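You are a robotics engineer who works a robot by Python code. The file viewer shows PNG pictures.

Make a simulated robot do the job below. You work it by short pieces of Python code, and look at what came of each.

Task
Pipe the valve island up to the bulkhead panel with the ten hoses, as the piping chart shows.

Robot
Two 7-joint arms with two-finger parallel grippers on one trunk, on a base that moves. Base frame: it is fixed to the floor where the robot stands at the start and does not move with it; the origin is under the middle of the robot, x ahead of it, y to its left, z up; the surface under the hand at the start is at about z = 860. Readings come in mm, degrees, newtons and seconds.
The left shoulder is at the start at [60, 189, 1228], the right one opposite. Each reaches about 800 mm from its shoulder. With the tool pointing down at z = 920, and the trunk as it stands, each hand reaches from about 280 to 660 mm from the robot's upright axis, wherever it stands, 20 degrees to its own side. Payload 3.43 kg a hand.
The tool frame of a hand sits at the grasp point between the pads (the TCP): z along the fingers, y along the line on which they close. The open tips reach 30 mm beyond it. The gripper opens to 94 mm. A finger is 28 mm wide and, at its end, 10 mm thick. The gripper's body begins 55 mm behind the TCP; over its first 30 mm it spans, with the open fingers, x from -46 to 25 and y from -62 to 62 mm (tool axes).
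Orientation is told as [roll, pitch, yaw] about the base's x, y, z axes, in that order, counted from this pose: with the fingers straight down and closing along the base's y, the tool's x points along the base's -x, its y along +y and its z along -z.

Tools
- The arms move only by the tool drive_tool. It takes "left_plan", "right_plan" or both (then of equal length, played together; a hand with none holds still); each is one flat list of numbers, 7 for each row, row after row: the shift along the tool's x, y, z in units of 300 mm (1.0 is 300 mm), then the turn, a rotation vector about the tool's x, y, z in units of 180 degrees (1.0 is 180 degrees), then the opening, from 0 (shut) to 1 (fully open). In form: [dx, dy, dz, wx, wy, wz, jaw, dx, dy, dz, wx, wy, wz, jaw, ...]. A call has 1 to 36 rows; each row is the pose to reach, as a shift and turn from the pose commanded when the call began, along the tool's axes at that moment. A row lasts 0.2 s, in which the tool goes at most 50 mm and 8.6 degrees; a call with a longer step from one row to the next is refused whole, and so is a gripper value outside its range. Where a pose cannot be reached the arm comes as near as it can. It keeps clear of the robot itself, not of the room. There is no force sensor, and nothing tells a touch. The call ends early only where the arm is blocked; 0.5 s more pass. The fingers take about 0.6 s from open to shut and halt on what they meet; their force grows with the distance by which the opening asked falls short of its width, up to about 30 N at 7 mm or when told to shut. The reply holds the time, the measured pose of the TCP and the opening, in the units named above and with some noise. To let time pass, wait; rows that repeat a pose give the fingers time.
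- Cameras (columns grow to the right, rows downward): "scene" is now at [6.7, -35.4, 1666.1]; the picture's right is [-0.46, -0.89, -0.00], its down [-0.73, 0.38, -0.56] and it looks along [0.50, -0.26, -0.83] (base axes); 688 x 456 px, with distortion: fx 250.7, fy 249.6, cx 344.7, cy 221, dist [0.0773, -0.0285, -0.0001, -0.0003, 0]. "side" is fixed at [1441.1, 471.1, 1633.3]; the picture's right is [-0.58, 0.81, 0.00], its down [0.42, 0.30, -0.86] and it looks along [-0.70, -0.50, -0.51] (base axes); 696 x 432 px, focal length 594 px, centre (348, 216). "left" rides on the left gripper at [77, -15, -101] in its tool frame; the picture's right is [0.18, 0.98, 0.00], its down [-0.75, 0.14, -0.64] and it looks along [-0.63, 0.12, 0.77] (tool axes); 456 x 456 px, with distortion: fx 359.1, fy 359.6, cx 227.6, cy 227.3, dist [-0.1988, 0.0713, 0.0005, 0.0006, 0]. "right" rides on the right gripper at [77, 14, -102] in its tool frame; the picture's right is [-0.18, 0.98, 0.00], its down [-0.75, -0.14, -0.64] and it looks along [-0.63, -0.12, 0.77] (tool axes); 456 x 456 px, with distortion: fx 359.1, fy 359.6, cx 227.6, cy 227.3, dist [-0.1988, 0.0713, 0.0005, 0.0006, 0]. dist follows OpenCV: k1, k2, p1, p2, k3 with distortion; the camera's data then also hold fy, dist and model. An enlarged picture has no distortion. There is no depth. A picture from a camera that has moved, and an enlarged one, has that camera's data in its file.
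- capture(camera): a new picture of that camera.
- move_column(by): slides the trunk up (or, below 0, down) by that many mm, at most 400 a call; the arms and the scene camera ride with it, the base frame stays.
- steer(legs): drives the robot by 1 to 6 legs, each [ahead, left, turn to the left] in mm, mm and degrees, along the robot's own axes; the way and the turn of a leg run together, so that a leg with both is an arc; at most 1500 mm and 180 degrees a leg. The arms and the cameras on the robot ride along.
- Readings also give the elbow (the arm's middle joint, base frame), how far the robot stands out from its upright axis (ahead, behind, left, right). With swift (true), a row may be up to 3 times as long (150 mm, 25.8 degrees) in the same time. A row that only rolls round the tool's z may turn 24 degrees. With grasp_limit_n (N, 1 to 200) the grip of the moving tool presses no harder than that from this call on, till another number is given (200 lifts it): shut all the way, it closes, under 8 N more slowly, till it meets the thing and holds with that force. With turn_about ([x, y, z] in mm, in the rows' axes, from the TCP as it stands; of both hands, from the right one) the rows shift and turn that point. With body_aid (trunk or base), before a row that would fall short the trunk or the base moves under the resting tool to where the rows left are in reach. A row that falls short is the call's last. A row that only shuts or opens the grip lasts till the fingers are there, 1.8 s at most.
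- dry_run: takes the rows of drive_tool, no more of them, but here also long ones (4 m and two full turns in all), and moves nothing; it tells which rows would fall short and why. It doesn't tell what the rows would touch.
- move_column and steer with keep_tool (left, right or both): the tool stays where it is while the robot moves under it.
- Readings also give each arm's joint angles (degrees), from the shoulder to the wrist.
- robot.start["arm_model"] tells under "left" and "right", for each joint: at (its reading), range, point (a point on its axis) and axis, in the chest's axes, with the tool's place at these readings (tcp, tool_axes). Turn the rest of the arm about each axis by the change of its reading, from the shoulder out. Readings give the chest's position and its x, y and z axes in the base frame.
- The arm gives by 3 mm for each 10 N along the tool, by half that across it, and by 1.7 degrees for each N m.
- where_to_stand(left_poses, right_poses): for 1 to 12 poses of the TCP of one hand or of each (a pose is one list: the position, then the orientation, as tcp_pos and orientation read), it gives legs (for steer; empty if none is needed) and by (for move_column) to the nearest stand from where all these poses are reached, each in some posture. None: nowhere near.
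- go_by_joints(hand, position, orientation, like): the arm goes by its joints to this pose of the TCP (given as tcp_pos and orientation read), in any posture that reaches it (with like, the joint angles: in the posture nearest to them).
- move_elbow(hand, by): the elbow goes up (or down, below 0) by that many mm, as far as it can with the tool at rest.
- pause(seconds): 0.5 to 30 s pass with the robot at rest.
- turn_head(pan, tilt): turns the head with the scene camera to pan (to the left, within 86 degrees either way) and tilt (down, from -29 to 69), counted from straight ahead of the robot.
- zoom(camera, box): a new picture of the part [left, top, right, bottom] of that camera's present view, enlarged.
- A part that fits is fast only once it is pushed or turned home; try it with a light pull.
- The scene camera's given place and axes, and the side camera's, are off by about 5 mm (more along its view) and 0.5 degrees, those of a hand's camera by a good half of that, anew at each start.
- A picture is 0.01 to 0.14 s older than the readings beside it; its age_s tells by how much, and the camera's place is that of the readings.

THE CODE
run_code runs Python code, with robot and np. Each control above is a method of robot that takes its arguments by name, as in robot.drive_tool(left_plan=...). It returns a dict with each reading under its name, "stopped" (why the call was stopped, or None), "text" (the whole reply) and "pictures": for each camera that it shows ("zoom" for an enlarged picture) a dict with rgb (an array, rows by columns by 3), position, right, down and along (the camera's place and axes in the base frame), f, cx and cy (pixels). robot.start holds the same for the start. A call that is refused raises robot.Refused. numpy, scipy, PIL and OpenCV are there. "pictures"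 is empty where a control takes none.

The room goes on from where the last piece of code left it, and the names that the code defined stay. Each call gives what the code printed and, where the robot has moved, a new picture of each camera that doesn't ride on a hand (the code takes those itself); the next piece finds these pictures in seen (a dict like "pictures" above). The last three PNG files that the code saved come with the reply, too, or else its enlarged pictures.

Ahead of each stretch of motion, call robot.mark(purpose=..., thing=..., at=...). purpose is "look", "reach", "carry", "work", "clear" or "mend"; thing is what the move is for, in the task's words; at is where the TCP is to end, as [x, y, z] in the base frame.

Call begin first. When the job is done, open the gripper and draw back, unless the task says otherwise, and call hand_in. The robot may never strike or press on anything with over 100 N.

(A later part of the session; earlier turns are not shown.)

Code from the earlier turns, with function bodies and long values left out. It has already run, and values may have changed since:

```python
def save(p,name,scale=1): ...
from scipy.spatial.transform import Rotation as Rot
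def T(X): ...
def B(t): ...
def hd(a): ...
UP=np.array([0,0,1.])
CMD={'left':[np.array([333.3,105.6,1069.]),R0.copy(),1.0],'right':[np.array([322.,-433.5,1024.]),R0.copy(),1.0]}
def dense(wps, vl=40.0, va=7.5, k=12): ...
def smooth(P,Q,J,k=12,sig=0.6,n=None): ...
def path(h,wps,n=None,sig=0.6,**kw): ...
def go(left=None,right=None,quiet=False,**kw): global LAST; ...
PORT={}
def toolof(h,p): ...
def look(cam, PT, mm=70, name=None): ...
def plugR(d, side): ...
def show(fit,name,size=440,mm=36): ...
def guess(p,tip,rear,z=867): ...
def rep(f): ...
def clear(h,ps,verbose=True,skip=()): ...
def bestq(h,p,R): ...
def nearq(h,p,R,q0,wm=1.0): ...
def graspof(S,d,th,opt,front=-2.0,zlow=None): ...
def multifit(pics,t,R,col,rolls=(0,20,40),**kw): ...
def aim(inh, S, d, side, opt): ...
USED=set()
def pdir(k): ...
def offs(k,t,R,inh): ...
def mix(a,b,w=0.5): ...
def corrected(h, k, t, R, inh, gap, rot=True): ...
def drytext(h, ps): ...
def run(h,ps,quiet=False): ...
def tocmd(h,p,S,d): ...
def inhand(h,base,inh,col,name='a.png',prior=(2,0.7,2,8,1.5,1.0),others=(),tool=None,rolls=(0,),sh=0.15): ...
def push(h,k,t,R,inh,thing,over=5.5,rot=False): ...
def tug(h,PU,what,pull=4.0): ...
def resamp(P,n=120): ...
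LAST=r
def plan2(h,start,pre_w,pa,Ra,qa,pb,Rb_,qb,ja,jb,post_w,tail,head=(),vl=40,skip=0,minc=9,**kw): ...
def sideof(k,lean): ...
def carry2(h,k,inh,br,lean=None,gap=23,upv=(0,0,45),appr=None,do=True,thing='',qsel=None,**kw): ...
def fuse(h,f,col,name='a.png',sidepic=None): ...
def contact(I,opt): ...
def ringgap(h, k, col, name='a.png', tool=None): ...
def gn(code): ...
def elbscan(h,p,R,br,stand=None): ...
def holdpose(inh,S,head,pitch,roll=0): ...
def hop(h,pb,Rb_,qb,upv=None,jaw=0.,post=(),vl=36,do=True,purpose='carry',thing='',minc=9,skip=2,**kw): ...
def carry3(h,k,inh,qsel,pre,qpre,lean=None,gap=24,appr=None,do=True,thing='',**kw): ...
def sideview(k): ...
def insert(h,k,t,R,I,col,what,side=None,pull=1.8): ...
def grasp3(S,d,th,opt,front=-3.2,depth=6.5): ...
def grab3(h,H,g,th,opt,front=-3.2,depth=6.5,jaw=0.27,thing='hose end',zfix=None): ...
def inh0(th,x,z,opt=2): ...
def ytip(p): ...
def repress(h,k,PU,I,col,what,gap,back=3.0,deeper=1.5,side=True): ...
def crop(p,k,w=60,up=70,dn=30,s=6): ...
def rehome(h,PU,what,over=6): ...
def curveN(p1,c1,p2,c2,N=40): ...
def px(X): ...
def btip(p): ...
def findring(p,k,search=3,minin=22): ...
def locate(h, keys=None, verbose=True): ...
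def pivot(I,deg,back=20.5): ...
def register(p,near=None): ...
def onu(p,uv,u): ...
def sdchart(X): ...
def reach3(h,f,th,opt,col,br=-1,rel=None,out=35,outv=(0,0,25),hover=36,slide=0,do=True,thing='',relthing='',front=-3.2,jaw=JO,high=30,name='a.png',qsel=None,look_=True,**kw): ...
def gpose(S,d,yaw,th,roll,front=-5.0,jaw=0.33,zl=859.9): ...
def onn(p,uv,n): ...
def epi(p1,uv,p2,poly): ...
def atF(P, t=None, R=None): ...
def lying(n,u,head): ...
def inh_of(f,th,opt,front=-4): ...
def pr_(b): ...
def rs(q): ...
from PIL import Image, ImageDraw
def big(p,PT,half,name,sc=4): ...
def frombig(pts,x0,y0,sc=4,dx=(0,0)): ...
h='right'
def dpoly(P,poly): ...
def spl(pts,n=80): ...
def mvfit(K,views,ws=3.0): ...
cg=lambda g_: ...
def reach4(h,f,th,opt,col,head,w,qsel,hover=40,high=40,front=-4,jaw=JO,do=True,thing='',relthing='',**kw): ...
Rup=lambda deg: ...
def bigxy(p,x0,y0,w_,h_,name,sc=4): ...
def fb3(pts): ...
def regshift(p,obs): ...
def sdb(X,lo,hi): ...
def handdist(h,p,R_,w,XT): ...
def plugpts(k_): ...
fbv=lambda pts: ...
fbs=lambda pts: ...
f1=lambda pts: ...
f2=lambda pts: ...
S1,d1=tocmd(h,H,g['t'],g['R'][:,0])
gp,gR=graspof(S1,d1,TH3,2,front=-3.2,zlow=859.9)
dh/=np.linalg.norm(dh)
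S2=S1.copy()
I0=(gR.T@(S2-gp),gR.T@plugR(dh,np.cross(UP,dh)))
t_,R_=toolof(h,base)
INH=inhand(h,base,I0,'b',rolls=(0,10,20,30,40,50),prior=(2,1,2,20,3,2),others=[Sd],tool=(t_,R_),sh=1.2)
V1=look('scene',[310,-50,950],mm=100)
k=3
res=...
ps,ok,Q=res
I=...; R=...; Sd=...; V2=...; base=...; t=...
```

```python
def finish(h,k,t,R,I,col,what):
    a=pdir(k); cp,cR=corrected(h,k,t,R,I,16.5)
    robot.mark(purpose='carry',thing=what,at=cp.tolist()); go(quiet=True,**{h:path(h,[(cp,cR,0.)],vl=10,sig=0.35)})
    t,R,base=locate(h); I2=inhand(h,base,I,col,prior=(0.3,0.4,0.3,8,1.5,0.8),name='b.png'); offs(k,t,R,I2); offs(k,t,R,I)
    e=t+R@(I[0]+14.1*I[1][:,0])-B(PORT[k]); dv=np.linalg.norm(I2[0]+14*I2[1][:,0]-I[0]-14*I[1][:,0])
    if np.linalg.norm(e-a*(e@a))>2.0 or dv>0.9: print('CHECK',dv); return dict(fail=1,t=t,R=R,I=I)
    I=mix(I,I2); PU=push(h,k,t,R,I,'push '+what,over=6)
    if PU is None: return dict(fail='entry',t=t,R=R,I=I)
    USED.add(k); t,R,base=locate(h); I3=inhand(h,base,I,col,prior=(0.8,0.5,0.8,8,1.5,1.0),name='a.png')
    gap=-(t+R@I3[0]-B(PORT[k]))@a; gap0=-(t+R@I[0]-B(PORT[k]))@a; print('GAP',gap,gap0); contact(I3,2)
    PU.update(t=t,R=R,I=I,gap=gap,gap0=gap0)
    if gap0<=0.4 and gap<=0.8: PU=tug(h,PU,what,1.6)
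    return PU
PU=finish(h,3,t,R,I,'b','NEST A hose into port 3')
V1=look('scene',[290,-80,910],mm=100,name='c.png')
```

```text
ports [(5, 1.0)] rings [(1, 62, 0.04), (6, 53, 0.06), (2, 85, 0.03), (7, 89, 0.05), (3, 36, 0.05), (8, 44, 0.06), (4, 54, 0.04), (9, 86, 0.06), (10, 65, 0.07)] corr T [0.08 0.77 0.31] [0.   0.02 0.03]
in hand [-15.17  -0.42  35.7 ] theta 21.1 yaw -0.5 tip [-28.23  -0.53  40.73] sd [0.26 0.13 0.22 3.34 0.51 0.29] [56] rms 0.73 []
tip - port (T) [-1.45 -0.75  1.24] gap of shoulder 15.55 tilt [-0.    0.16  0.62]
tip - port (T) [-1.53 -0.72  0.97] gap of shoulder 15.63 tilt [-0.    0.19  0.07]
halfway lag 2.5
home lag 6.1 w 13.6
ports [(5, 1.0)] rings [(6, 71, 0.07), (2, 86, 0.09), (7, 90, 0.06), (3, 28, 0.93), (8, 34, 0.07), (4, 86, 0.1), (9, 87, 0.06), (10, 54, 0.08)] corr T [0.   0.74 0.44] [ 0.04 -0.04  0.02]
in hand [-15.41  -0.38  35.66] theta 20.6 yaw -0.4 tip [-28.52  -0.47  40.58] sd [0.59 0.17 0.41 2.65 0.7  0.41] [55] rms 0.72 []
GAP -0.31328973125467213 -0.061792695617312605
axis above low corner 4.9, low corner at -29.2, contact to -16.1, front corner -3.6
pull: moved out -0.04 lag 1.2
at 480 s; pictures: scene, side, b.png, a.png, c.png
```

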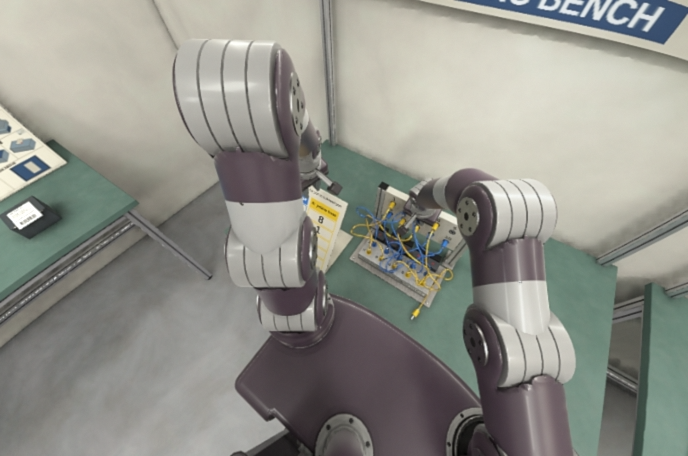

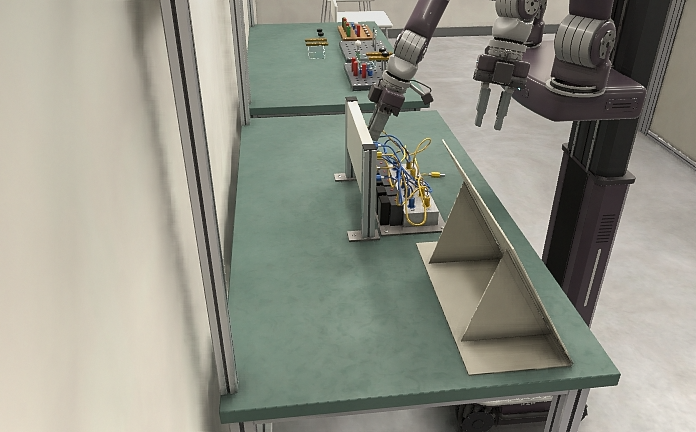

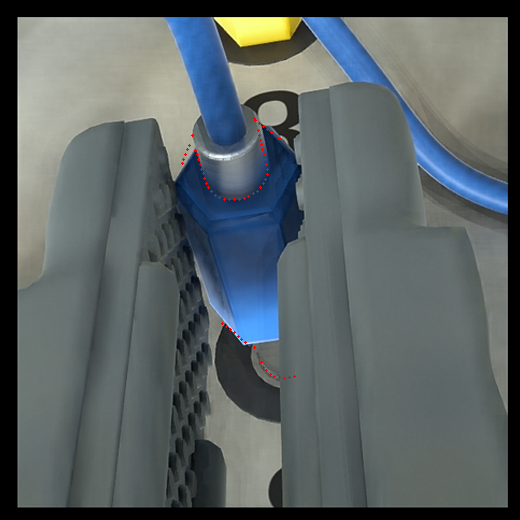

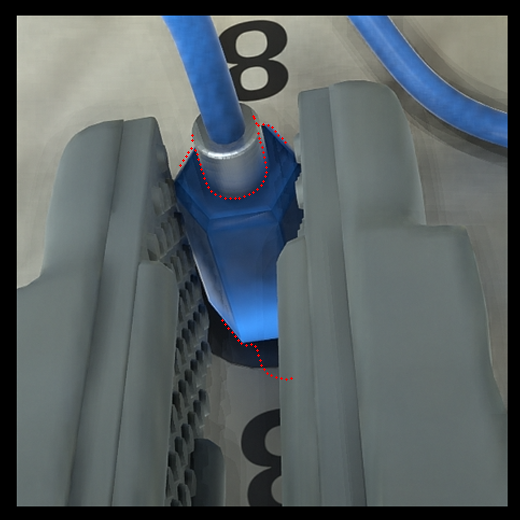

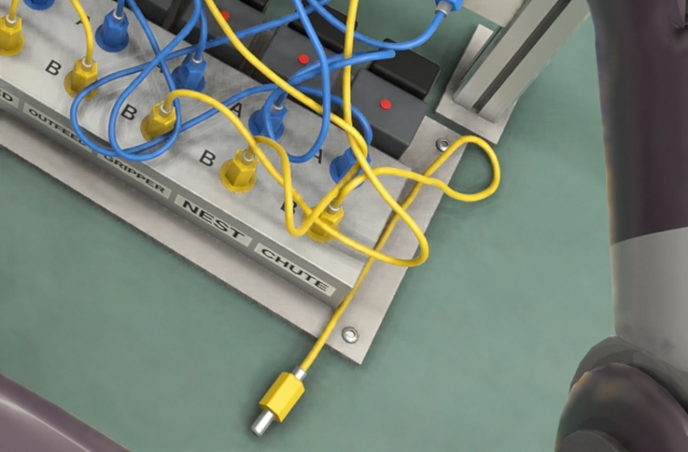

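```python
Sd=look('side',[195,-92,866])
t_,R_=guess(V1,(257,433),(301,371),z=866)
fL=multifit([V1,Sd],t_,R_,'y',prior=(5,5,0.7,30,2,15),shift=[1.5,0.5],rngs=(4,3,2,1.2,.7,.5)); rep(fL); show(fL,'a.png',500,40)
V2=look('side',[280,-70,960],mm=100,name='b.png')
TG=np.vstack([resamp(np.array([(292,-50,968),(270,-100,962),(255,-118,945),(262,-95,925)],float),20),resamp(np.array([(285,-66,950),(310,-90,960),(335,-115,925)],float),15),resamp(np.array([(283,-50,945),(240,-38,965),(215,-30,1000),(250,-18,1008),(280,-14,970)],float),25),resamp(np.array([(292,-50,968),(394,-14,1049)],float),15)])
dL=T(fL['R'][:,0]); hL=np.degrees(np.arctan2(dL[1],dL[0]))
for th in (0,6,12):
  for yaw in (0,-18):
    d_=B(hd(hL+yaw)); S_=fL['t']-fL['R'][:,0]*12+d_*12; gp,gR=graspof(S_,d_,th,2,front=-3.8); I_=(gR.T@(S_-gp),gR.T@plugR(d_,np.cross(UP,d_)))
    print(th,yaw,bestq(h,gp,gR),round(float(min(x.min() for x in handdist(h,gp,gR,30,TG)))),T(gp+gR@[84,16,-111]).round())
  for lean in (0,-12):
    tp,tR=aim(I_,B(PORT[5]),pdir(5),sideof(5,lean),0); print('      port',lean,bestq(h,tp,tR)[0],{k_:v[0] for k_,v in clear(h,[(tp,tR,0.25)],False).items()})
```

```text
shoulder T [187.48 -89.58 865.68] head 171.2 pitch -1.6 roll 5.3 sd [0.5  0.74 0.6  9.12 0.46 0.37] sh [[-0.3, 0.4], [-0.0, -0.0]] [129, 156] rms 0.65
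0 0 [(32, [-32, 38, 61, 77, 0, 4, -140]), (32, [-32, 49, 42, 92, 0, -2, -140])] -2 [ 285. -121. 1002.]
0 -18 [(45, [-32, 44, 50, 86, 0, 0, -122]), (49, [-32, 48, 43, 91, 0, -2, -122])] 2 [ 272. -146. 1002.]
      port 0 (9, [-23, 50, 13, 71, 0, 46, 22]) {('panel', 'tip'): 2.9, ('panel', 'body'): 2.6}
      port -12 (15, [-17, 49, 11, 78, 18, 40, 3]) {('panel', 'tip'): 2.9, ('panel', 'body'): 2.6}
6 0 [(21, [-29, 65, 12, 107, 78, 4, 139]), (34, [-29, 58, 25, 99, -127, -5, -15])] -3 [ 299. -123.  993.]
6 -18 [(30, [-28, 60, 21, 103, 96, 5, 138]), (40, [-28, 54, 32, 96, -107, -5, -19])] 2 [ 285. -152.  993.]
      port 0 (18, [-24, 45, 17, 77, -4, 37, 26]) {('panel', 'tip'): 2.9, ('panel', 'body'): 5.7}
      port -12 (23, [-18, 44, 14, 84, 19, 30, 2]) {('panel', 'tip'): 2.9, ('panel', 'body'): 5.7}
12 0 [(13, [-27, 34, 77, 51, 14, 29, -158]), (18, [-27, 65, 13, 102, -145, -12, 0])] -4 [ 312. -125.  984.]
12 -18 [(20, [-25, 35, 73, 58, 24, 23, -152]), (34, [-25, 57, 27, 95, -129, -12, 0])] 3 [ 296. -158.  984.]
      port 0 (27, [-25, 41, 19, 82, -11, 27, 33]) {('panel', 'tip'): 2.9, ('panel', 'body'): 8.8}
      port -12 (33, [-19, 35, 28, 81, 20, 22, 2]) {('panel', 'tip'): 2.9, ('panel', 'body'): 8.8}
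at 480 s; pictures: a.png, b.png
```

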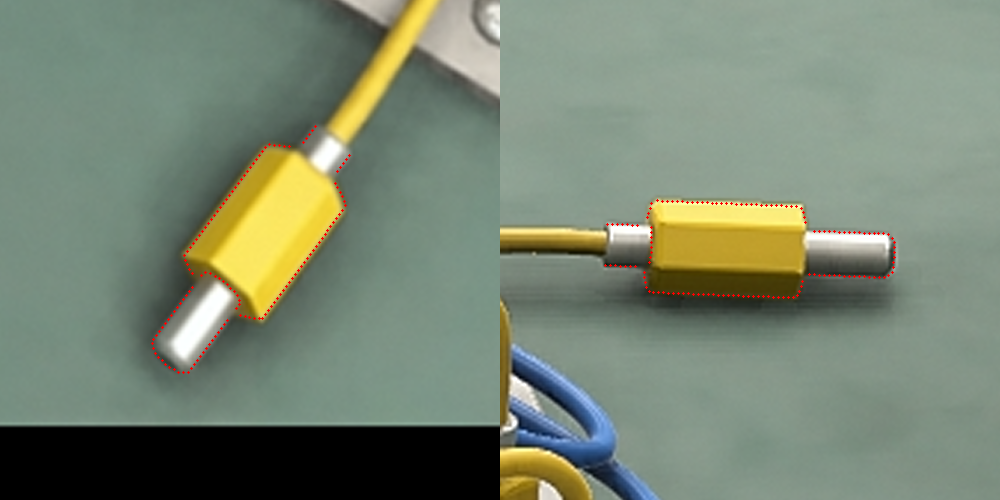

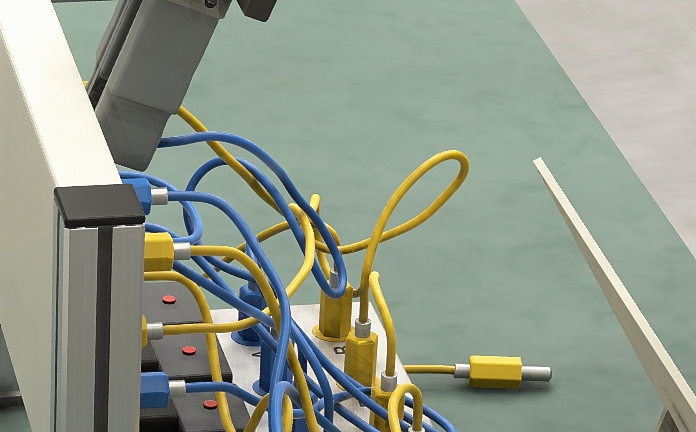

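```python
TH5=9; YAW5=-12
def lastgrip(S,d):
    dT=T(d); hh_=np.degrees(np.arctan2(dT[1],dT[0])); dh=d*[1,1,0]/np.linalg.norm(d[:2]); d_=B(hd(hh_+YAW5)); S_=S-dh*12+d_*12; S_[2]=866.3
    gp,gR=graspof(S_,d_,TH5,2,front=-3.8,zlow=859.9); return gp,gR,(gR.T@(S_-gp),gR.T@plugR(d_,np.cross(UP,d_)))
gp,gR,I0=lastgrip(fL['t'],fL['R'][:,0]); pre=gp+UP*40; pb=pre+UP*70+B([-5,-10,0])
c0,cR=PU['rel']; head=[(c0,cR,0.),(c0,cR,0.23)]
w=[(c0-cR[:,2]*32+B([-5,0,0]),cR,0.25)]
pa,Ra,ja=w[-1]; qa=nearq(h,pa,Ra,LAST[h+'_joint angles'],wm=0.1)[0]
for qs in ([-28,25,55,90,15,15,-145],[-28,35,30,110,-100,-5,-30]):
    qb=nearq(h,pb,gR,qs)[0]
    ps,ok,Q=plan2(h,head[-1],w,pa,Ra,qa,pb,gR,qb,ja,0.32,[(pre,gR,0.32,0.7)],[(gp,gR,0.32)],head,skip=2,via=[(0.5,(275,-70,1095),(0.03,0.05,0.1))])
    print(ok,np.round(Q[::6]).tolist(),[round(float(min(x.min() for x in handdist(h,p_,R__,30,TG)))) for p_,R__,_ in ps[::2]])
```

```text
cost 285 {'panel': (20, 0)} limits 20.0
 qa [-40.  46.   6.  88. -32.  26.  65.] qb [ -26.   21.   53.   92.   18.   21. -152.] 28 {} 
  every row is in reach
[[392.0, 38.0, 1085.0], [363.0, 24.0, 1103.0], [338.0, 1.0, 1098.0], [314.0, -22.0, 1092.0], [287.0, -43.0, 1083.0], [260.0, -60.0, 1069.0], [236.0, -76.0, 1049.0], [216.0, -92.0, 1022.0], [205.0, -101.0, 978.0], [209.0, -95.0, 932.0]]
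True [[-40.0, 46.0, 6.0, 88.0, -32.0, 26.0, 65.0], [-36.0, 35.0, 16.0, 93.0, -18.0, 21.0, 19.0], [-33.0, 27.0, 26.0, 96.0, -4.0, 20.0, -28.0], [-31.0, 21.0, 35.0, 98.0, 8.0, 20.0, -73.0], [-28.0, 18.0, 44.0, 97.0, 15.0, 21.0, -114.0], [-26.0, 21.0, 53.0, 92.0, 18.0, 21.0, -152.0]] [27, 35, 33, 35, 41, 48, 50, 42, 40, 31, 28, 34, 36, 2]
  cost 268 {'panel': (20, 0)} limits 16.0
 qa [-40.  46.   6.  88. -32.  26.  65.] qb [ -26.   46.   10.  121. -148.  -12.   14.] 27 {} 
  every row is in reach
[[392.0, 38.0, 1085.0], [358.0, 21.0, 1099.0], [327.0, -4.0, 1092.0], [302.0, -28.0, 1086.0], [279.0, -47.0, 1077.0], [254.0, -63.0, 1062.0], [230.0, -79.0, 1040.0], [211.0, -97.0, 1014.0], [207.0, -98.0, 953.0]]
True [[-40.0, 46.0, 6.0, 88.0, -32.0, 26.0, 65.0], [-38.0, 39.0, 8.0, 105.0, -50.0, 12.0, 53.0], [-33.0, 35.0, 8.0, 116.0, -75.0, 1.0, 43.0], [-29.0, 34.0, 8.0, 122.0, -101.0, -6.0, 33.0], [-27.0, 38.0, 9.0, 123.0, -124.0, -11.0, 23.0], [-26.0, 46.0, 10.0, 121.0, -148.0, -12.0, 14.0]] [27, 33, 33, 38, 45, 50, 42, 38, 35, 27, 27, 39, 12, 1]
at 480 s; pictures: scene, side
```

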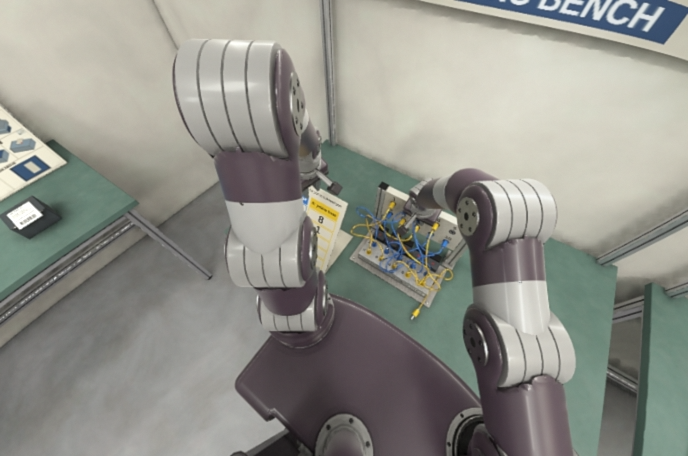

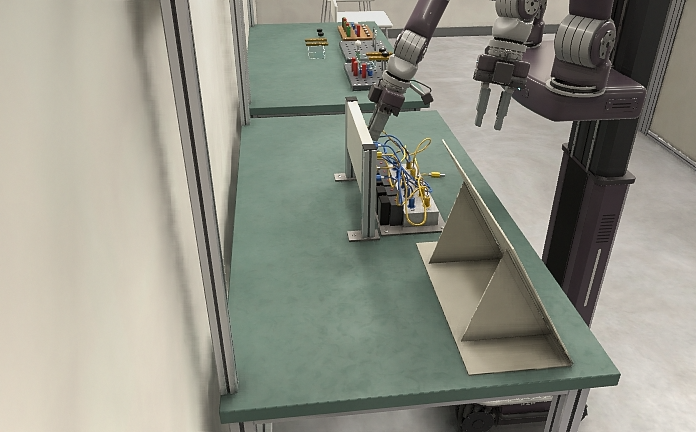

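```python
qb=nearq(h,pb,gR,[-28,25,55,90,15,15,-145])[0]
ps,ok,Q=plan2(h,head[-1],w,pa,Ra,qa,pb,gR,qb,ja,0.32,[(pre,gR,0.32,0.7)],[(gp,gR,0.32)],head,skip=2,via=[(0.5,(275,-70,1095),(0.03,0.05,0.1))])
if ok:
    robot.mark(purpose='clear',thing='NEST A hose in port 3',at=pa.tolist()); go(quiet=True,right=head)
    robot.mark(purpose='reach',thing='free end of the CHUTE B hose',at=gp.tolist()); r=run(h,ps)
    H,g=fuse(h,fL,'y')
    V2=look('side',[280,-60,980],mm=300,name='b.png')
```

```text
cost 285 {'panel': (20, 0)} limits 20.0
 qa [-40.  46.   6.  88. -32.  26.  65.] qb [ -26.   21.   53.   92.   18.   21. -152.] 28 {} 
  every row is in reach
[[392.0, 38.0, 1085.0], [363.0, 24.0, 1103.0], [338.0, 1.0, 1098.0], [314.0, -22.0, 1092.0], [287.0, -43.0, 1083.0], [260.0, -60.0, 1069.0], [236.0, -76.0, 1049.0], [216.0, -92.0, 1022.0], [205.0, -101.0, 978.0], [209.0, -95.0, 932.0]]
right T [208.8  -95.36 932.6 ] err(T) [ 0.18 -0.44  0.93] rot [ 0.04  0.09 -0.14] w 29.5 q [-27.0, 50.7, 24.9, 103.0, 40.5, 10.1, -173.4] t 486.8
shoulder T [186.88 -90.05 866.48] head 171.1 pitch -1.5 roll 52.4 sd [0.34 0.42 0.25 2.53 0.23 0.27] sh [[-0.0, -0.0], [0.5, -1.1]] [178, 156] rms 0.66
at 487 s; pictures: scene, side, a.png, b.png
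```

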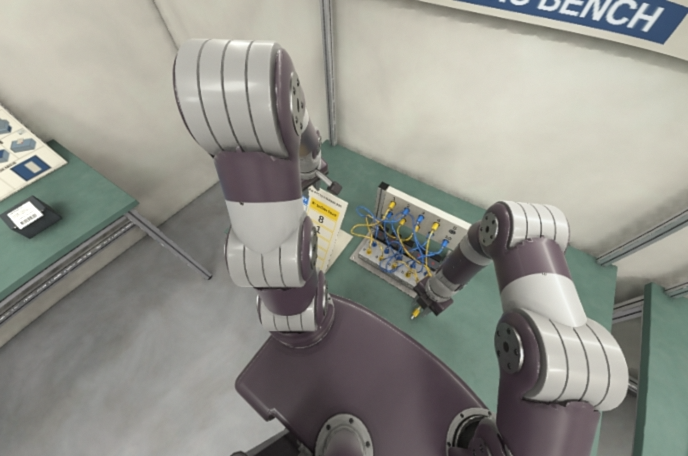

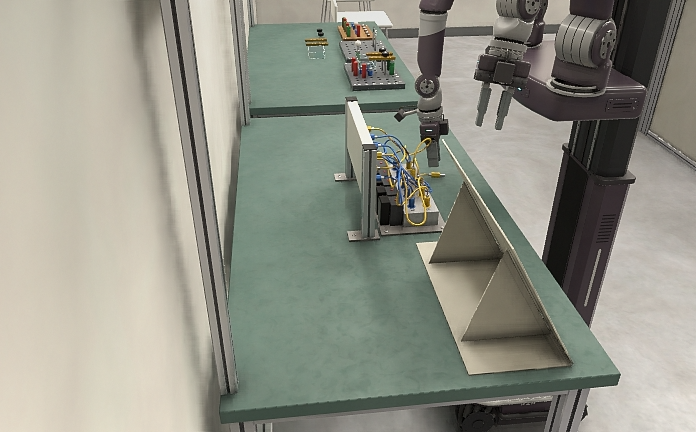

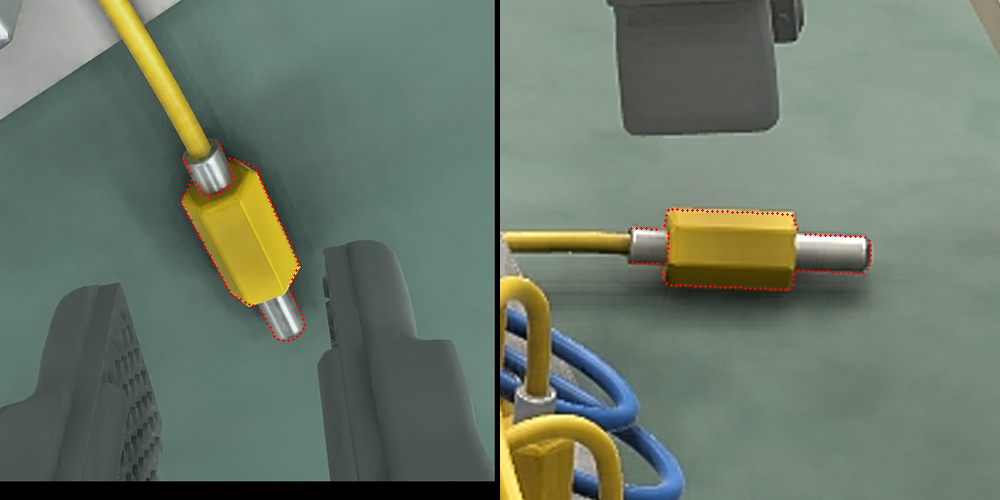

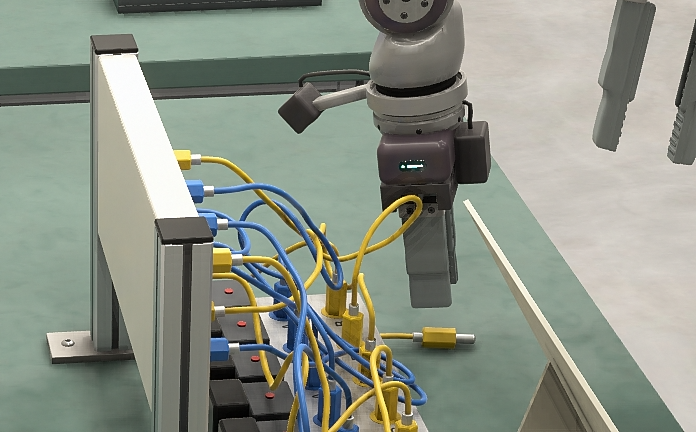

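```python
S1,d1=tocmd(h,H,g['t'],g['R'][:,0]); gp,gR,I0=lastgrip(S1,d1)
ps=path(h,[(gp+UP*17,gR,0.32),(gp,gR,0.32,0.55)],vl=25,sig=0.4)+[(gp,gR,0.0)]
tx=drytext(h,ps); print(len(ps),tx)
if tx.startswith('every'):
    robot.mark(purpose='reach',thing='free end of the CHUTE B hose',at=gp.tolist()); r=run(h,ps)
    base=robot.capture(camera=h)['pictures'][h]; t_,R_=toolof(h,base); Sd=look('side',T(S1)); print(I0[0])
    INH=inhand(h,base,I0,'y',rolls=(0,10,20,30,40,50),prior=(2,1,2,20,3,2),others=[Sd],tool=(t_,R_),sh=1.2); contact(INH,2)
    V2=look('side',[280,-60,980],mm=300,name='b.png')
```

```text
5 every row is in reach
right T [207.93 -94.69 892.3 ] err(T) [-0.06  0.97  0.63] rot [-0.15  0.16  0.31] w 13.6 q [-27.0, 52.2, 36.1, 90.1, 40.0, 10.1, -173.3] t 488.5
[-17.69   0.    28.49]
in hand [-17.49   0.08  28.23] theta 10.0 yaw -0.1 tip [-31.28   0.07  30.66] sd [0.63 0.44 0.49 2.41 0.52 0.55] [85, 65] rms 0.74 [[-0.4, -0.5]]
axis above low corner 7.1, low corner at -30.4, contact to 10.2, front corner -3.4
at 489 s; pictures: scene, side, a.png, b.png
```

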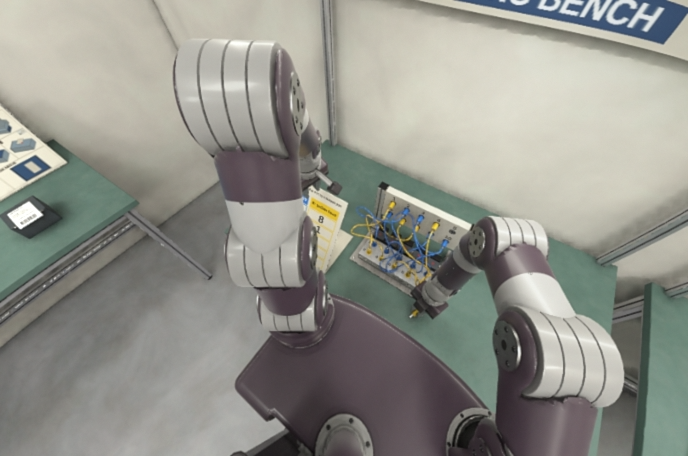

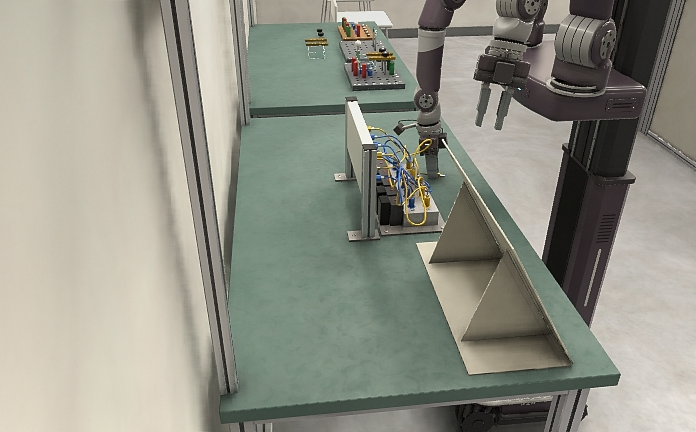

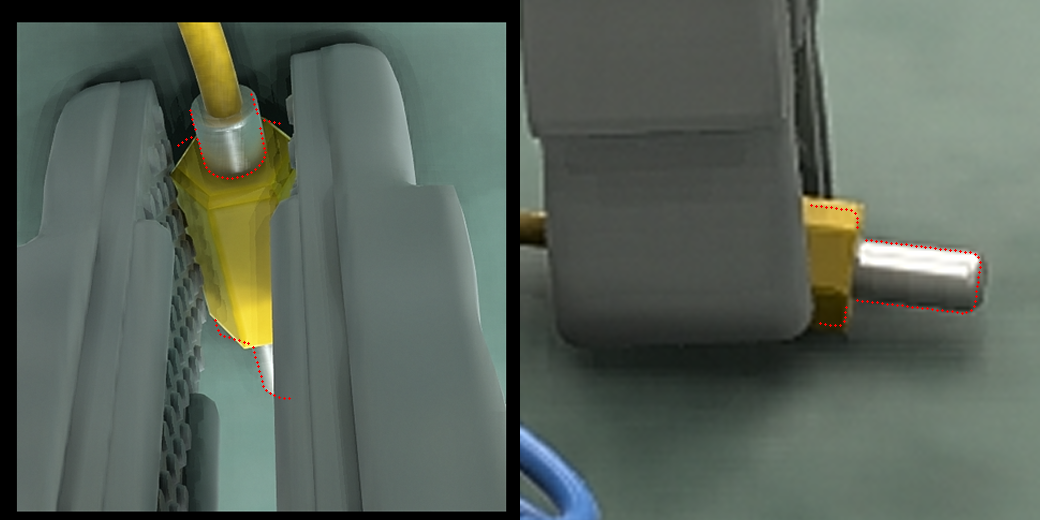

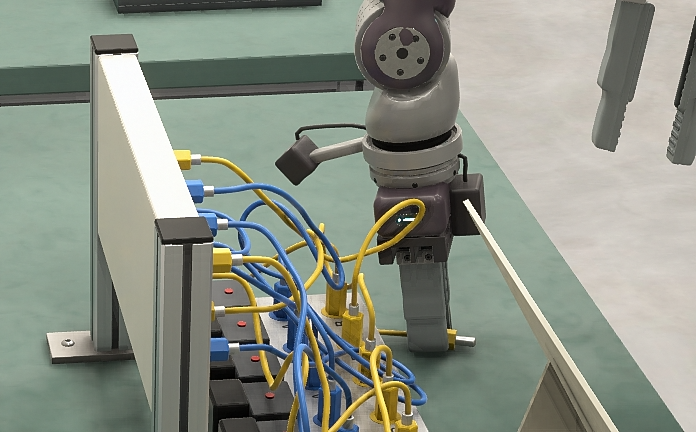

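```python
base=robot.capture(camera=h)['pictures'][h]; t_,R_=toolof(h,base)
INH=inhand(h,base,inh0(10,-17.8,28.6),'y',rolls=(0,),prior=(2,1,2,4,3,2),others=[Sd],tool=(t_,R_),sh=1.2); contact(INH,2)
k=5; a=pdir(k); p0,Rc,_=CMD[h]
Rq=lambda deg: Rot.from_rotvec(UP*np.radians(deg)).as_matrix()@Rc
pre=[(p0+B([0,-8,16]),Rq(-2),0.),(p0+B([8,-60,45]),Rq(-10),0.),(p0+B([15,-95,90]),Rq(-22),0.)]
res=carry3(h,5,INH,[-22,35,22,90,5,25,17],pre,LAST['right_joint angles'],lean=-5,gap=22,appr=[(-42,-12,14),(-14,0,1)],do=False,via=[(0.55,(290,-160,1075),(0.03,0.06,0.08))],tether=((300,-80,950),270),minc=6)
ps,ok,Q=res; print(ok); print(np.round(Q[::6]).tolist(),[round(float(min(x.min() for x in handdist(h,p_,R__,14,TG)))) for p_,R__,_ in ps[::2]])
```

```text
in hand [-17.89   0.24  28.65] theta 9.6 yaw 0.4 tip [-31.7    0.33  30.99] sd [0.57 0.13 0.56 2.27 0.58 0.25] [68, 70] rms 0.65 [[-0.0, -0.3]]
axis above low corner 6.6, low corner at -30.9, contact to 8.1, front corner -3.9
to [(29, [-23, 35, 25, 83, 2, 25, 21]), (-13, [-23, 42, 13, 91, -178, -23, -159])]
  cost 202 {} limits 7.0
 qa [  -8.   35.   35.  107.   35.   12. -165.] qb [-24.  30.  21.  99.   2.  19.  21.] 26 {} 
  every row is in reach
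[[208.0, -101.0, 899.0], [220.0, -173.0, 959.0], [236.0, -179.0, 1004.0], [255.0, -164.0, 1034.0], [277.0, -149.0, 1056.0], [299.0, -129.0, 1070.0], [318.0, -105.0, 1079.0], [338.0, -82.0, 1086.0], [379.0, -68.0, 1074.0]]
True
[[-8.0, 35.0, 35.0, 107.0, 35.0, 12.0, -165.0], [-10.0, 30.0, 32.0, 108.0, 31.0, 15.0, -130.0], [-13.0, 27.0, 29.0, 108.0, 25.0, 18.0, -95.0], [-16.0, 26.0, 26.0, 105.0, 19.0, 18.0, -57.0], [-20.0, 28.0, 24.0, 102.0, 12.0, 18.0, -19.0], [-24.0, 30.0, 21.0, 99.0, 2.0, 19.0, 21.0]] [7, 25, 55, 51, 57, 67, 72, 79, 79, 67, 57, 42, 29]
at 489 s; pictures: scene, side, a.png
```

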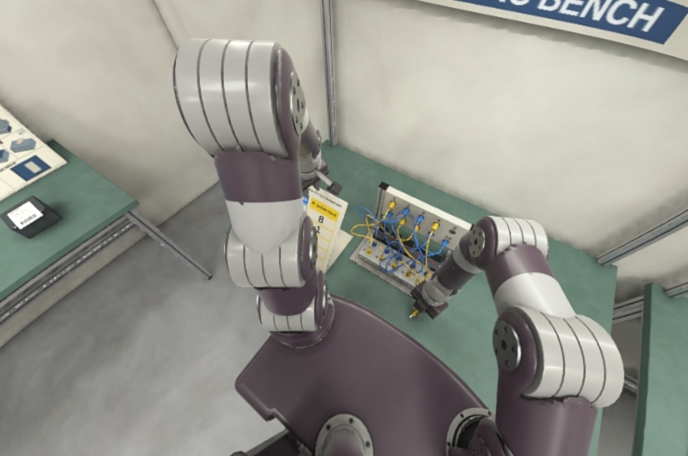

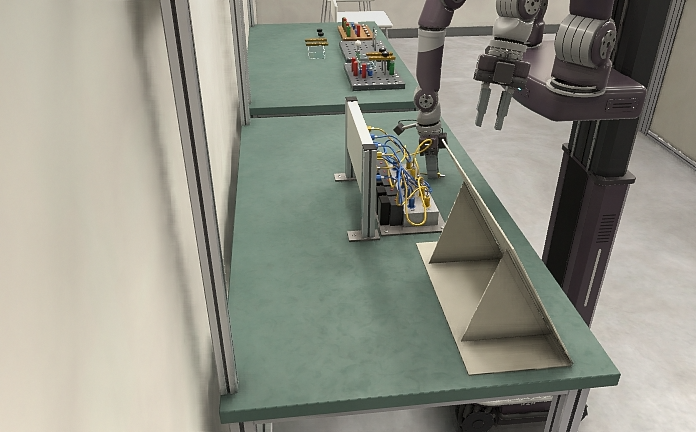

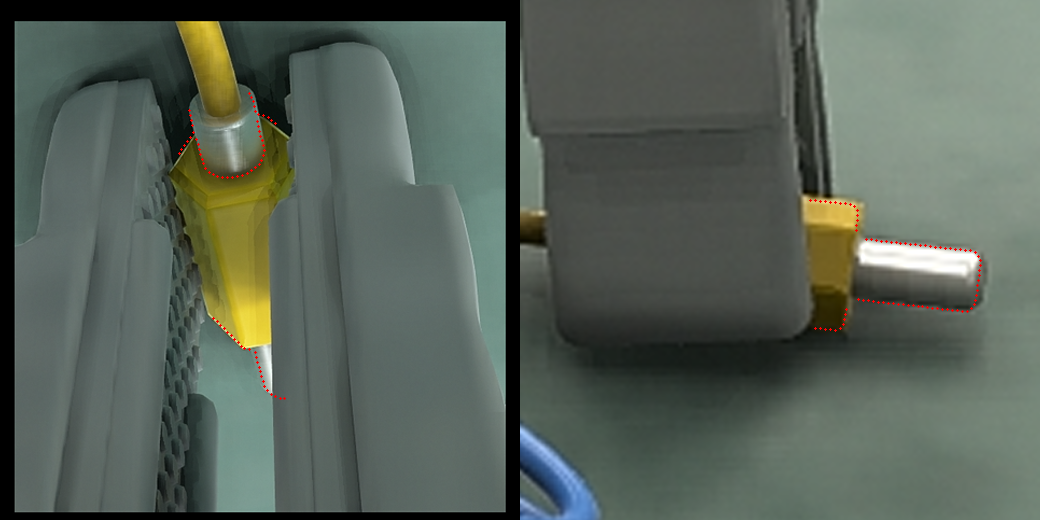

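```python
robot.mark(purpose='carry',thing='CHUTE B hose to bulkhead port 5',at=ps[-1][0].tolist()); r=run(h,ps)
t,R,base=locate(h); Sd=look('side',PORT[5]+[-25,0,0],70)
I=inhand(h,base,INH,'y',others=[Sd],tool=(t,R),prior=(1.5,0.7,1.5,6,3,1.5),sh=0.6); offs(5,t,R,I); contact(I,2)
V2=look('side',[330,-50,1000],mm=300,name='b.png'); save(base,'c.png')
```

```text
right T [ 381.33  -66.09 1075.  ] err(T) [0.46 1.65 1.  ] rot [-0.03 -0.05  0.29] w 13.5 q [-23.3, 42.6, 10.3, 93.5, 2.3, 22.7, 21.0] t 494.0
ports [] rings [(3, 64, 0.05), (8, 91, 0.06), (4, 84, 0.04), (9, 89, 0.06), (5, 35, 0.08), (10, 25, 0.06)] corr T [ 0.29  0.41 -0.51] [ 0.04 -0.   -0.08]
in hand [-18.46  -0.08  29.83] theta 10.1 yaw 0.4 tip [-32.24   0.02  32.29] sd [0.4  0.1  0.39 2.94 0.6  0.22] [68, 62] rms 0.67 [[-0.1, -0.1]]
tip - port (T) [-6.9   1.89 -0.23] gap of shoulder 21.00 tilt [-0.    0.28 -0.34]
axis above low corner 5.8, low corner at -31.6, contact to 1.0, front corner -4.7
at 495 s; pictures: scene, side, a.png, b.png, c.png
```

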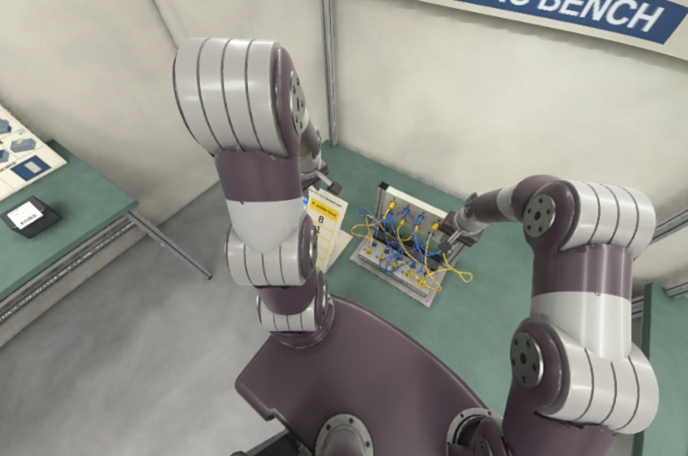

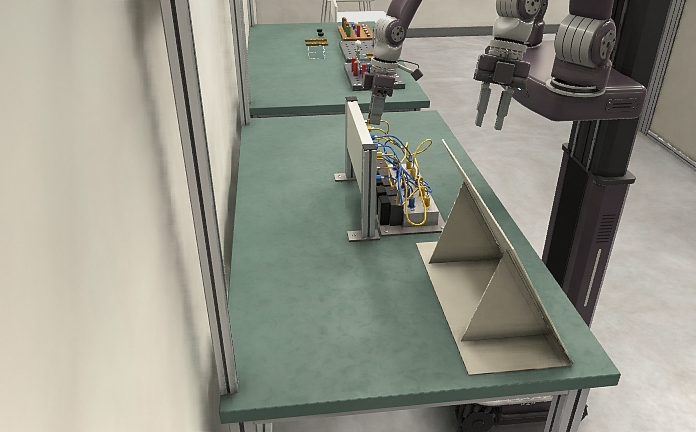

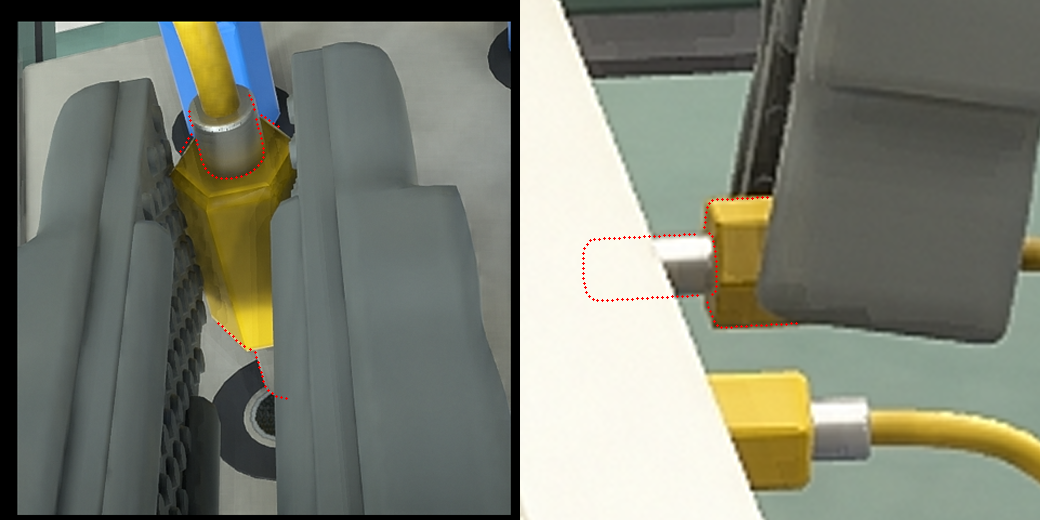

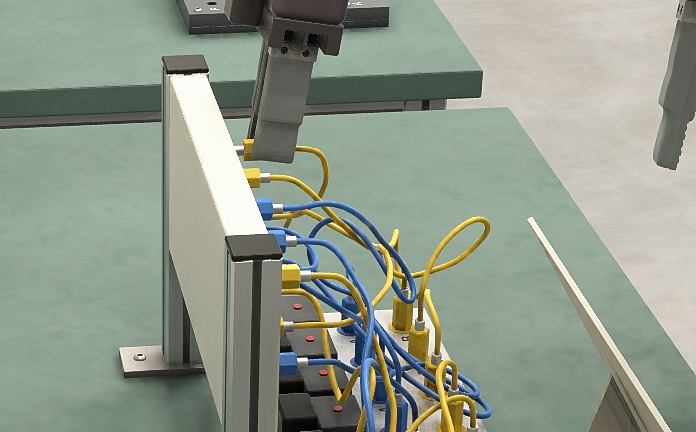

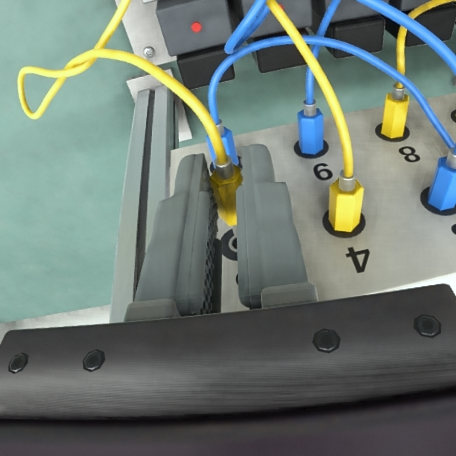

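```python
PU=finish(h,5,t,R,I,'y','CHUTE B hose into port 5')
print({k_:v for k_,v in PU.items() if k_ in ('gap','gap0','mv','fail')})
```

```text
ports [] rings [(3, 56, 0.05), (8, 92, 0.07), (4, 86, 0.04), (9, 89, 0.06), (5, 34, 0.04), (10, 32, 0.06)] corr T [ 0.01 -0.07  0.23] [ 0.05 -0.06 -0.03]
in hand [-18.42  -0.11  29.87] theta 10.1 yaw 0.4 tip [-32.2   -0.01  32.33] sd [0.24 0.08 0.23 3.53 0.56 0.19] [64] rms 0.62 []
tip - port (T) [-2.44 -0.61 -0.54] gap of shoulder 16.54 tilt [-0.   -0.18 -0.4 ]
tip - port (T) [-2.41 -0.59 -0.49] gap of shoulder 16.51 tilt [-0.  -0.2 -0.4]
halfway lag 2.0
home lag 6.4 w 13.5
ports [] rings [(8, 91, 0.07), (4, 86, 0.05), (9, 89, 0.08), (5, 18, 0.14), (10, 77, 0.07)] corr T [ 0.36  0.04 -0.39] [ 0.08 -0.03  0.03]
in hand [-18.74  -0.22  29.71] theta 9.1 yaw 0.2 tip [-32.57  -0.17  31.92] sd [0.56 0.18 0.51 3.14 0.76 0.43] [60] rms 0.81 []
GAP -0.10802020646770118 0.16605333716435802
axis above low corner 5.4, low corner at -32.0, contact to 1.8, front corner -4.9
pull: moved out -0.13 lag 0.8
{'gap': np.float64(-0.10802020646770118), 'gap0': np.float64(0.16605333716435802), 'mv': np.float64(-0.1299957084370791)}
at 499 s; pictures: scene, side, b.png, a.png
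```

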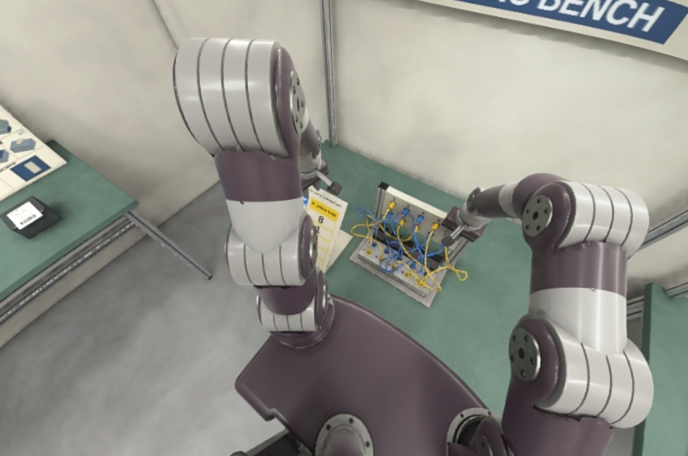

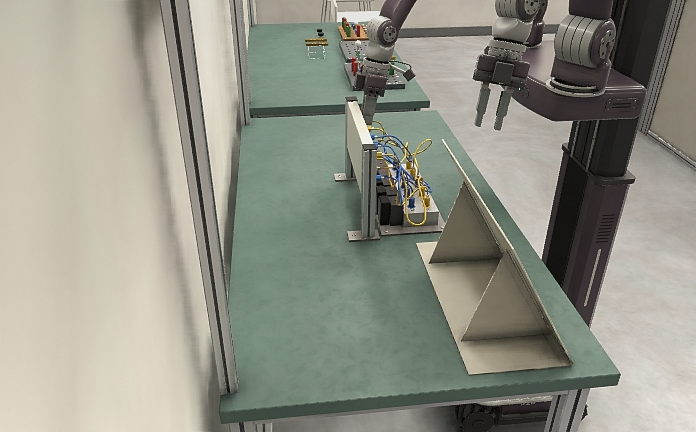

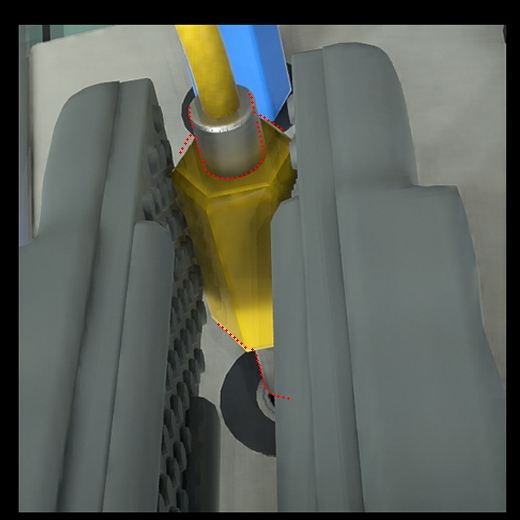

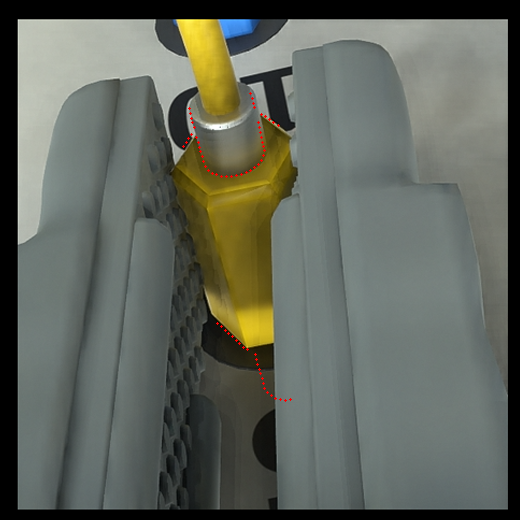

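```python
c0,cR=PU['rel']; head=[(c0,cR,0.),(c0,cR,0.25)]
R2=Rot.from_rotvec(UP*np.radians(14)).as_matrix()@cR
w=[(c0-cR[:,2]*30+B([-6,0,0]),cR,0.3),(B([345,-85,1120]),Rot.from_rotvec(UP*np.radians(7)).as_matrix()@cR,0.7),(B([305,-105,1125]),R2,1.0)]
ps=smooth(*dense([head[-1]]+w,vl=34)); tx=drytext(h,head+ps); print(len(ps),tx,clear(h,ps[1:],False))
if tx.startswith('every'):
    robot.mark(purpose='clear',thing='CHUTE B hose in port 5',at=B([290,-330,1140]).tolist()); go(quiet=True,right=head); r=run(h,ps)
    base=robot.capture(camera=h)['pictures'][h]; save(base,'b.png')
```

```text
6 every row is in reach {('panel', 'tip'): (22.8, 0)}
right T [ 305.77 -103.24 1125.1 ] err(T) [0.77 1.76 0.1 ] rot [-0.35  0.02 -0.28] w 91.7 q [-21.1, 23.6, 14.9, 112.2, 10.7, 19.1, -2.3] t 501.2
at 501 s; pictures: scene, side, b.png
```

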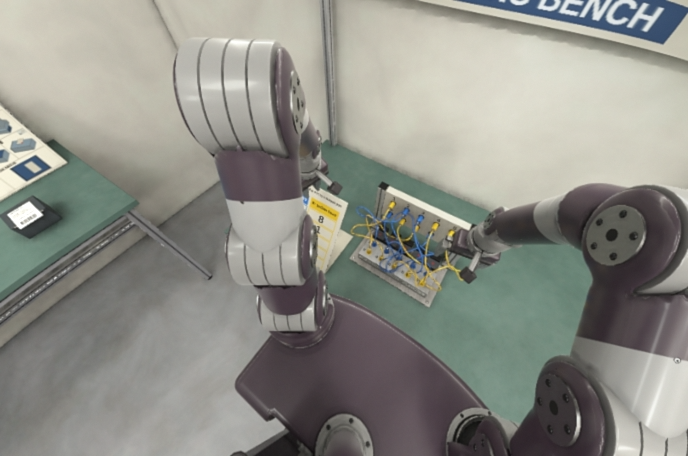

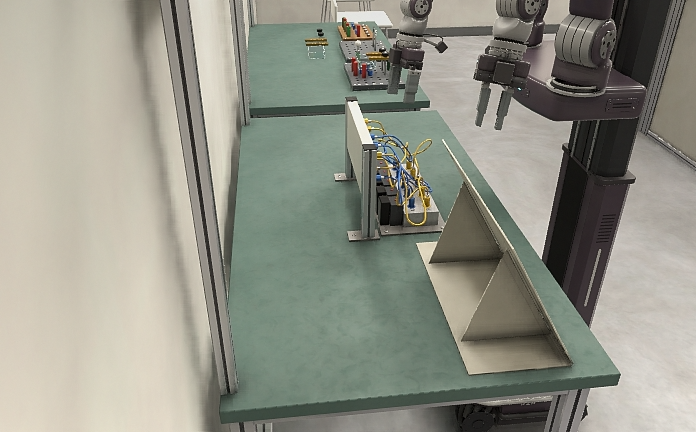

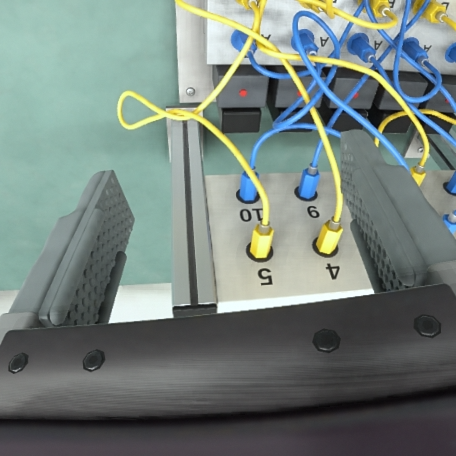

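```python
COL={k_:('b' if k_[0]=='A' else 'y') for k_ in PORT if isinstance(k_,str)}
COL.update({1:'y',2:'b',3:'b',4:'y',5:'y',6:'b',7:'y',8:'y',9:'b',10:'b'})
tiles=[]
for k_ in list(range(1,11))+['A%d'%i for i in range(5)]+['B%d'%i for i in range(5)]:
    try:
        ringgap('scene',k_,COL[k_],name='t.png'); tiles.append(Image.open('t.png').convert('RGB').resize((280,280),Image.LANCZOS))
    except Exception as e: print(k_,e); tiles.append(Image.new('RGB',(280,280)))
for nm,tl in (('a.png',tiles[:10]),('b.png',tiles[10:])):
    im=Image.new('RGB',(1400,560))
    for i,t_ in enumerate(tl): im.paste(t_,((i%5)*280,(i//5)*280))
    im.save(nm)
print('hand')
for k_ in (4,5,9,10,7,'A4','A3','A2'):
    try: ringgap('right',k_,COL[k_],name=None)
    except Exception as e: print(k_,e)
look('scene',[350,30,960],mm=100,name='c.png');
```

```text
1 ring off [-0.28 -0.63] dr -0.12 inl 84 GAP -0.67 sd 0.37 [97]
2 ring off [-0.29 -0.63] dr -0.11 inl 83 GAP -0.76 sd 0.29 [104]
3 ring off [-0.44 -0.8 ] dr -0.13 inl 84 GAP -0.76 sd 0.28 [110]
4 ring off [-0.4  -0.74] dr -0.11 inl 87 GAP -0.55 sd 0.30 [112]
5 ring off [-0.6  -0.68] dr -0.09 inl 62 GAP -1.61 sd 0.33 [66]
6 ring off [-0.31 -0.58] dr -0.04 inl 75 GAP -0.70 sd 0.34 [92]
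7 ring off [-0.51 -0.74] dr -0.00 inl 66 GAP -0.90 sd 0.39 [97]
8 ring off [-0.36 -0.88] dr -0.11 inl 69 GAP -0.68 sd 0.40 [84]
9 ring off [-0.32 -0.84] dr -0.11 inl 79 GAP -0.66 sd 0.30 [109]
10 ring off [ 0.19 -5.84] dr -0.19 inl 21 GAP 1.13 sd 1.14 [15]
A0 ring off [-0.77 -0.61] dr 0.01 inl 86 GAP 0.74 sd 0.87 [48]
A1 ring off [-0.52 -0.31] dr -0.16 inl 84 GAP -0.32 sd 0.56 [64]
A2 ring off [-0.15 -3.71] dr -0.03 inl 21 GAP 0.63 sd 0.68 [55]
A3 ring off [-0.54 -0.44] dr -0.15 inl 62 GAP 0.13 sd 0.61 [66]
A4 ring off [-0.43 -0.27] dr -0.14 inl 66 GAP -1.09 sd 0.63 [50]
B0 ring off [-0.58 -0.34] dr -0.17 inl 95 GAP -0.21 sd 0.64 [69]
B1 ring off [-0.51 -0.46] dr -0.17 inl 70 GAP -0.21 sd 0.71 [70]
B2 ring off [-0.46 -0.42] dr -0.15 inl 45 GAP 0.71 sd 0.64 [80]
B3 ring off [-0.43 -0.36] dr -0.16 inl 93 GAP -1.02 sd 0.63 [69]
B4 ring off [-0.41 -0.33] dr -0.13 inl 69 GAP 5.41 sd 0.60 [69]
hand
4 ring off [-0.42 -1.21] dr -0.00 inl 88 GAP -0.65 sd 0.17 [134]
5 ring off [-0.39 -1.26] dr -0.01 inl 90 GAP -0.34 sd 0.21 [129]
9 ring off [-0.38 -1.07] dr -0.00 inl 89 GAP -0.46 sd 0.14 [139]
10 ring off [-0.29 -1.13] dr -0.03 inl 89 GAP -0.60 sd 0.15 [110]
7 ring off [-4.25  1.79] dr -0.01 inl 37 GAP 0.11 sd 0.47 [44]
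A4 ring off [-0.62 -0.12] dr 0.03 inl 53 GAP 0.57 sd 0.35 [72]
A3 ring off [-0.76 -0.14] dr -0.03 inl 79 GAP -0.62 sd 0.32 [73]
A2 ring off [-0.95 -0.12] dr -0.02 inl 93 GAP 0.27 sd 0.23 [117]
at 501 s; pictures: a.png, b.png, c.png
```

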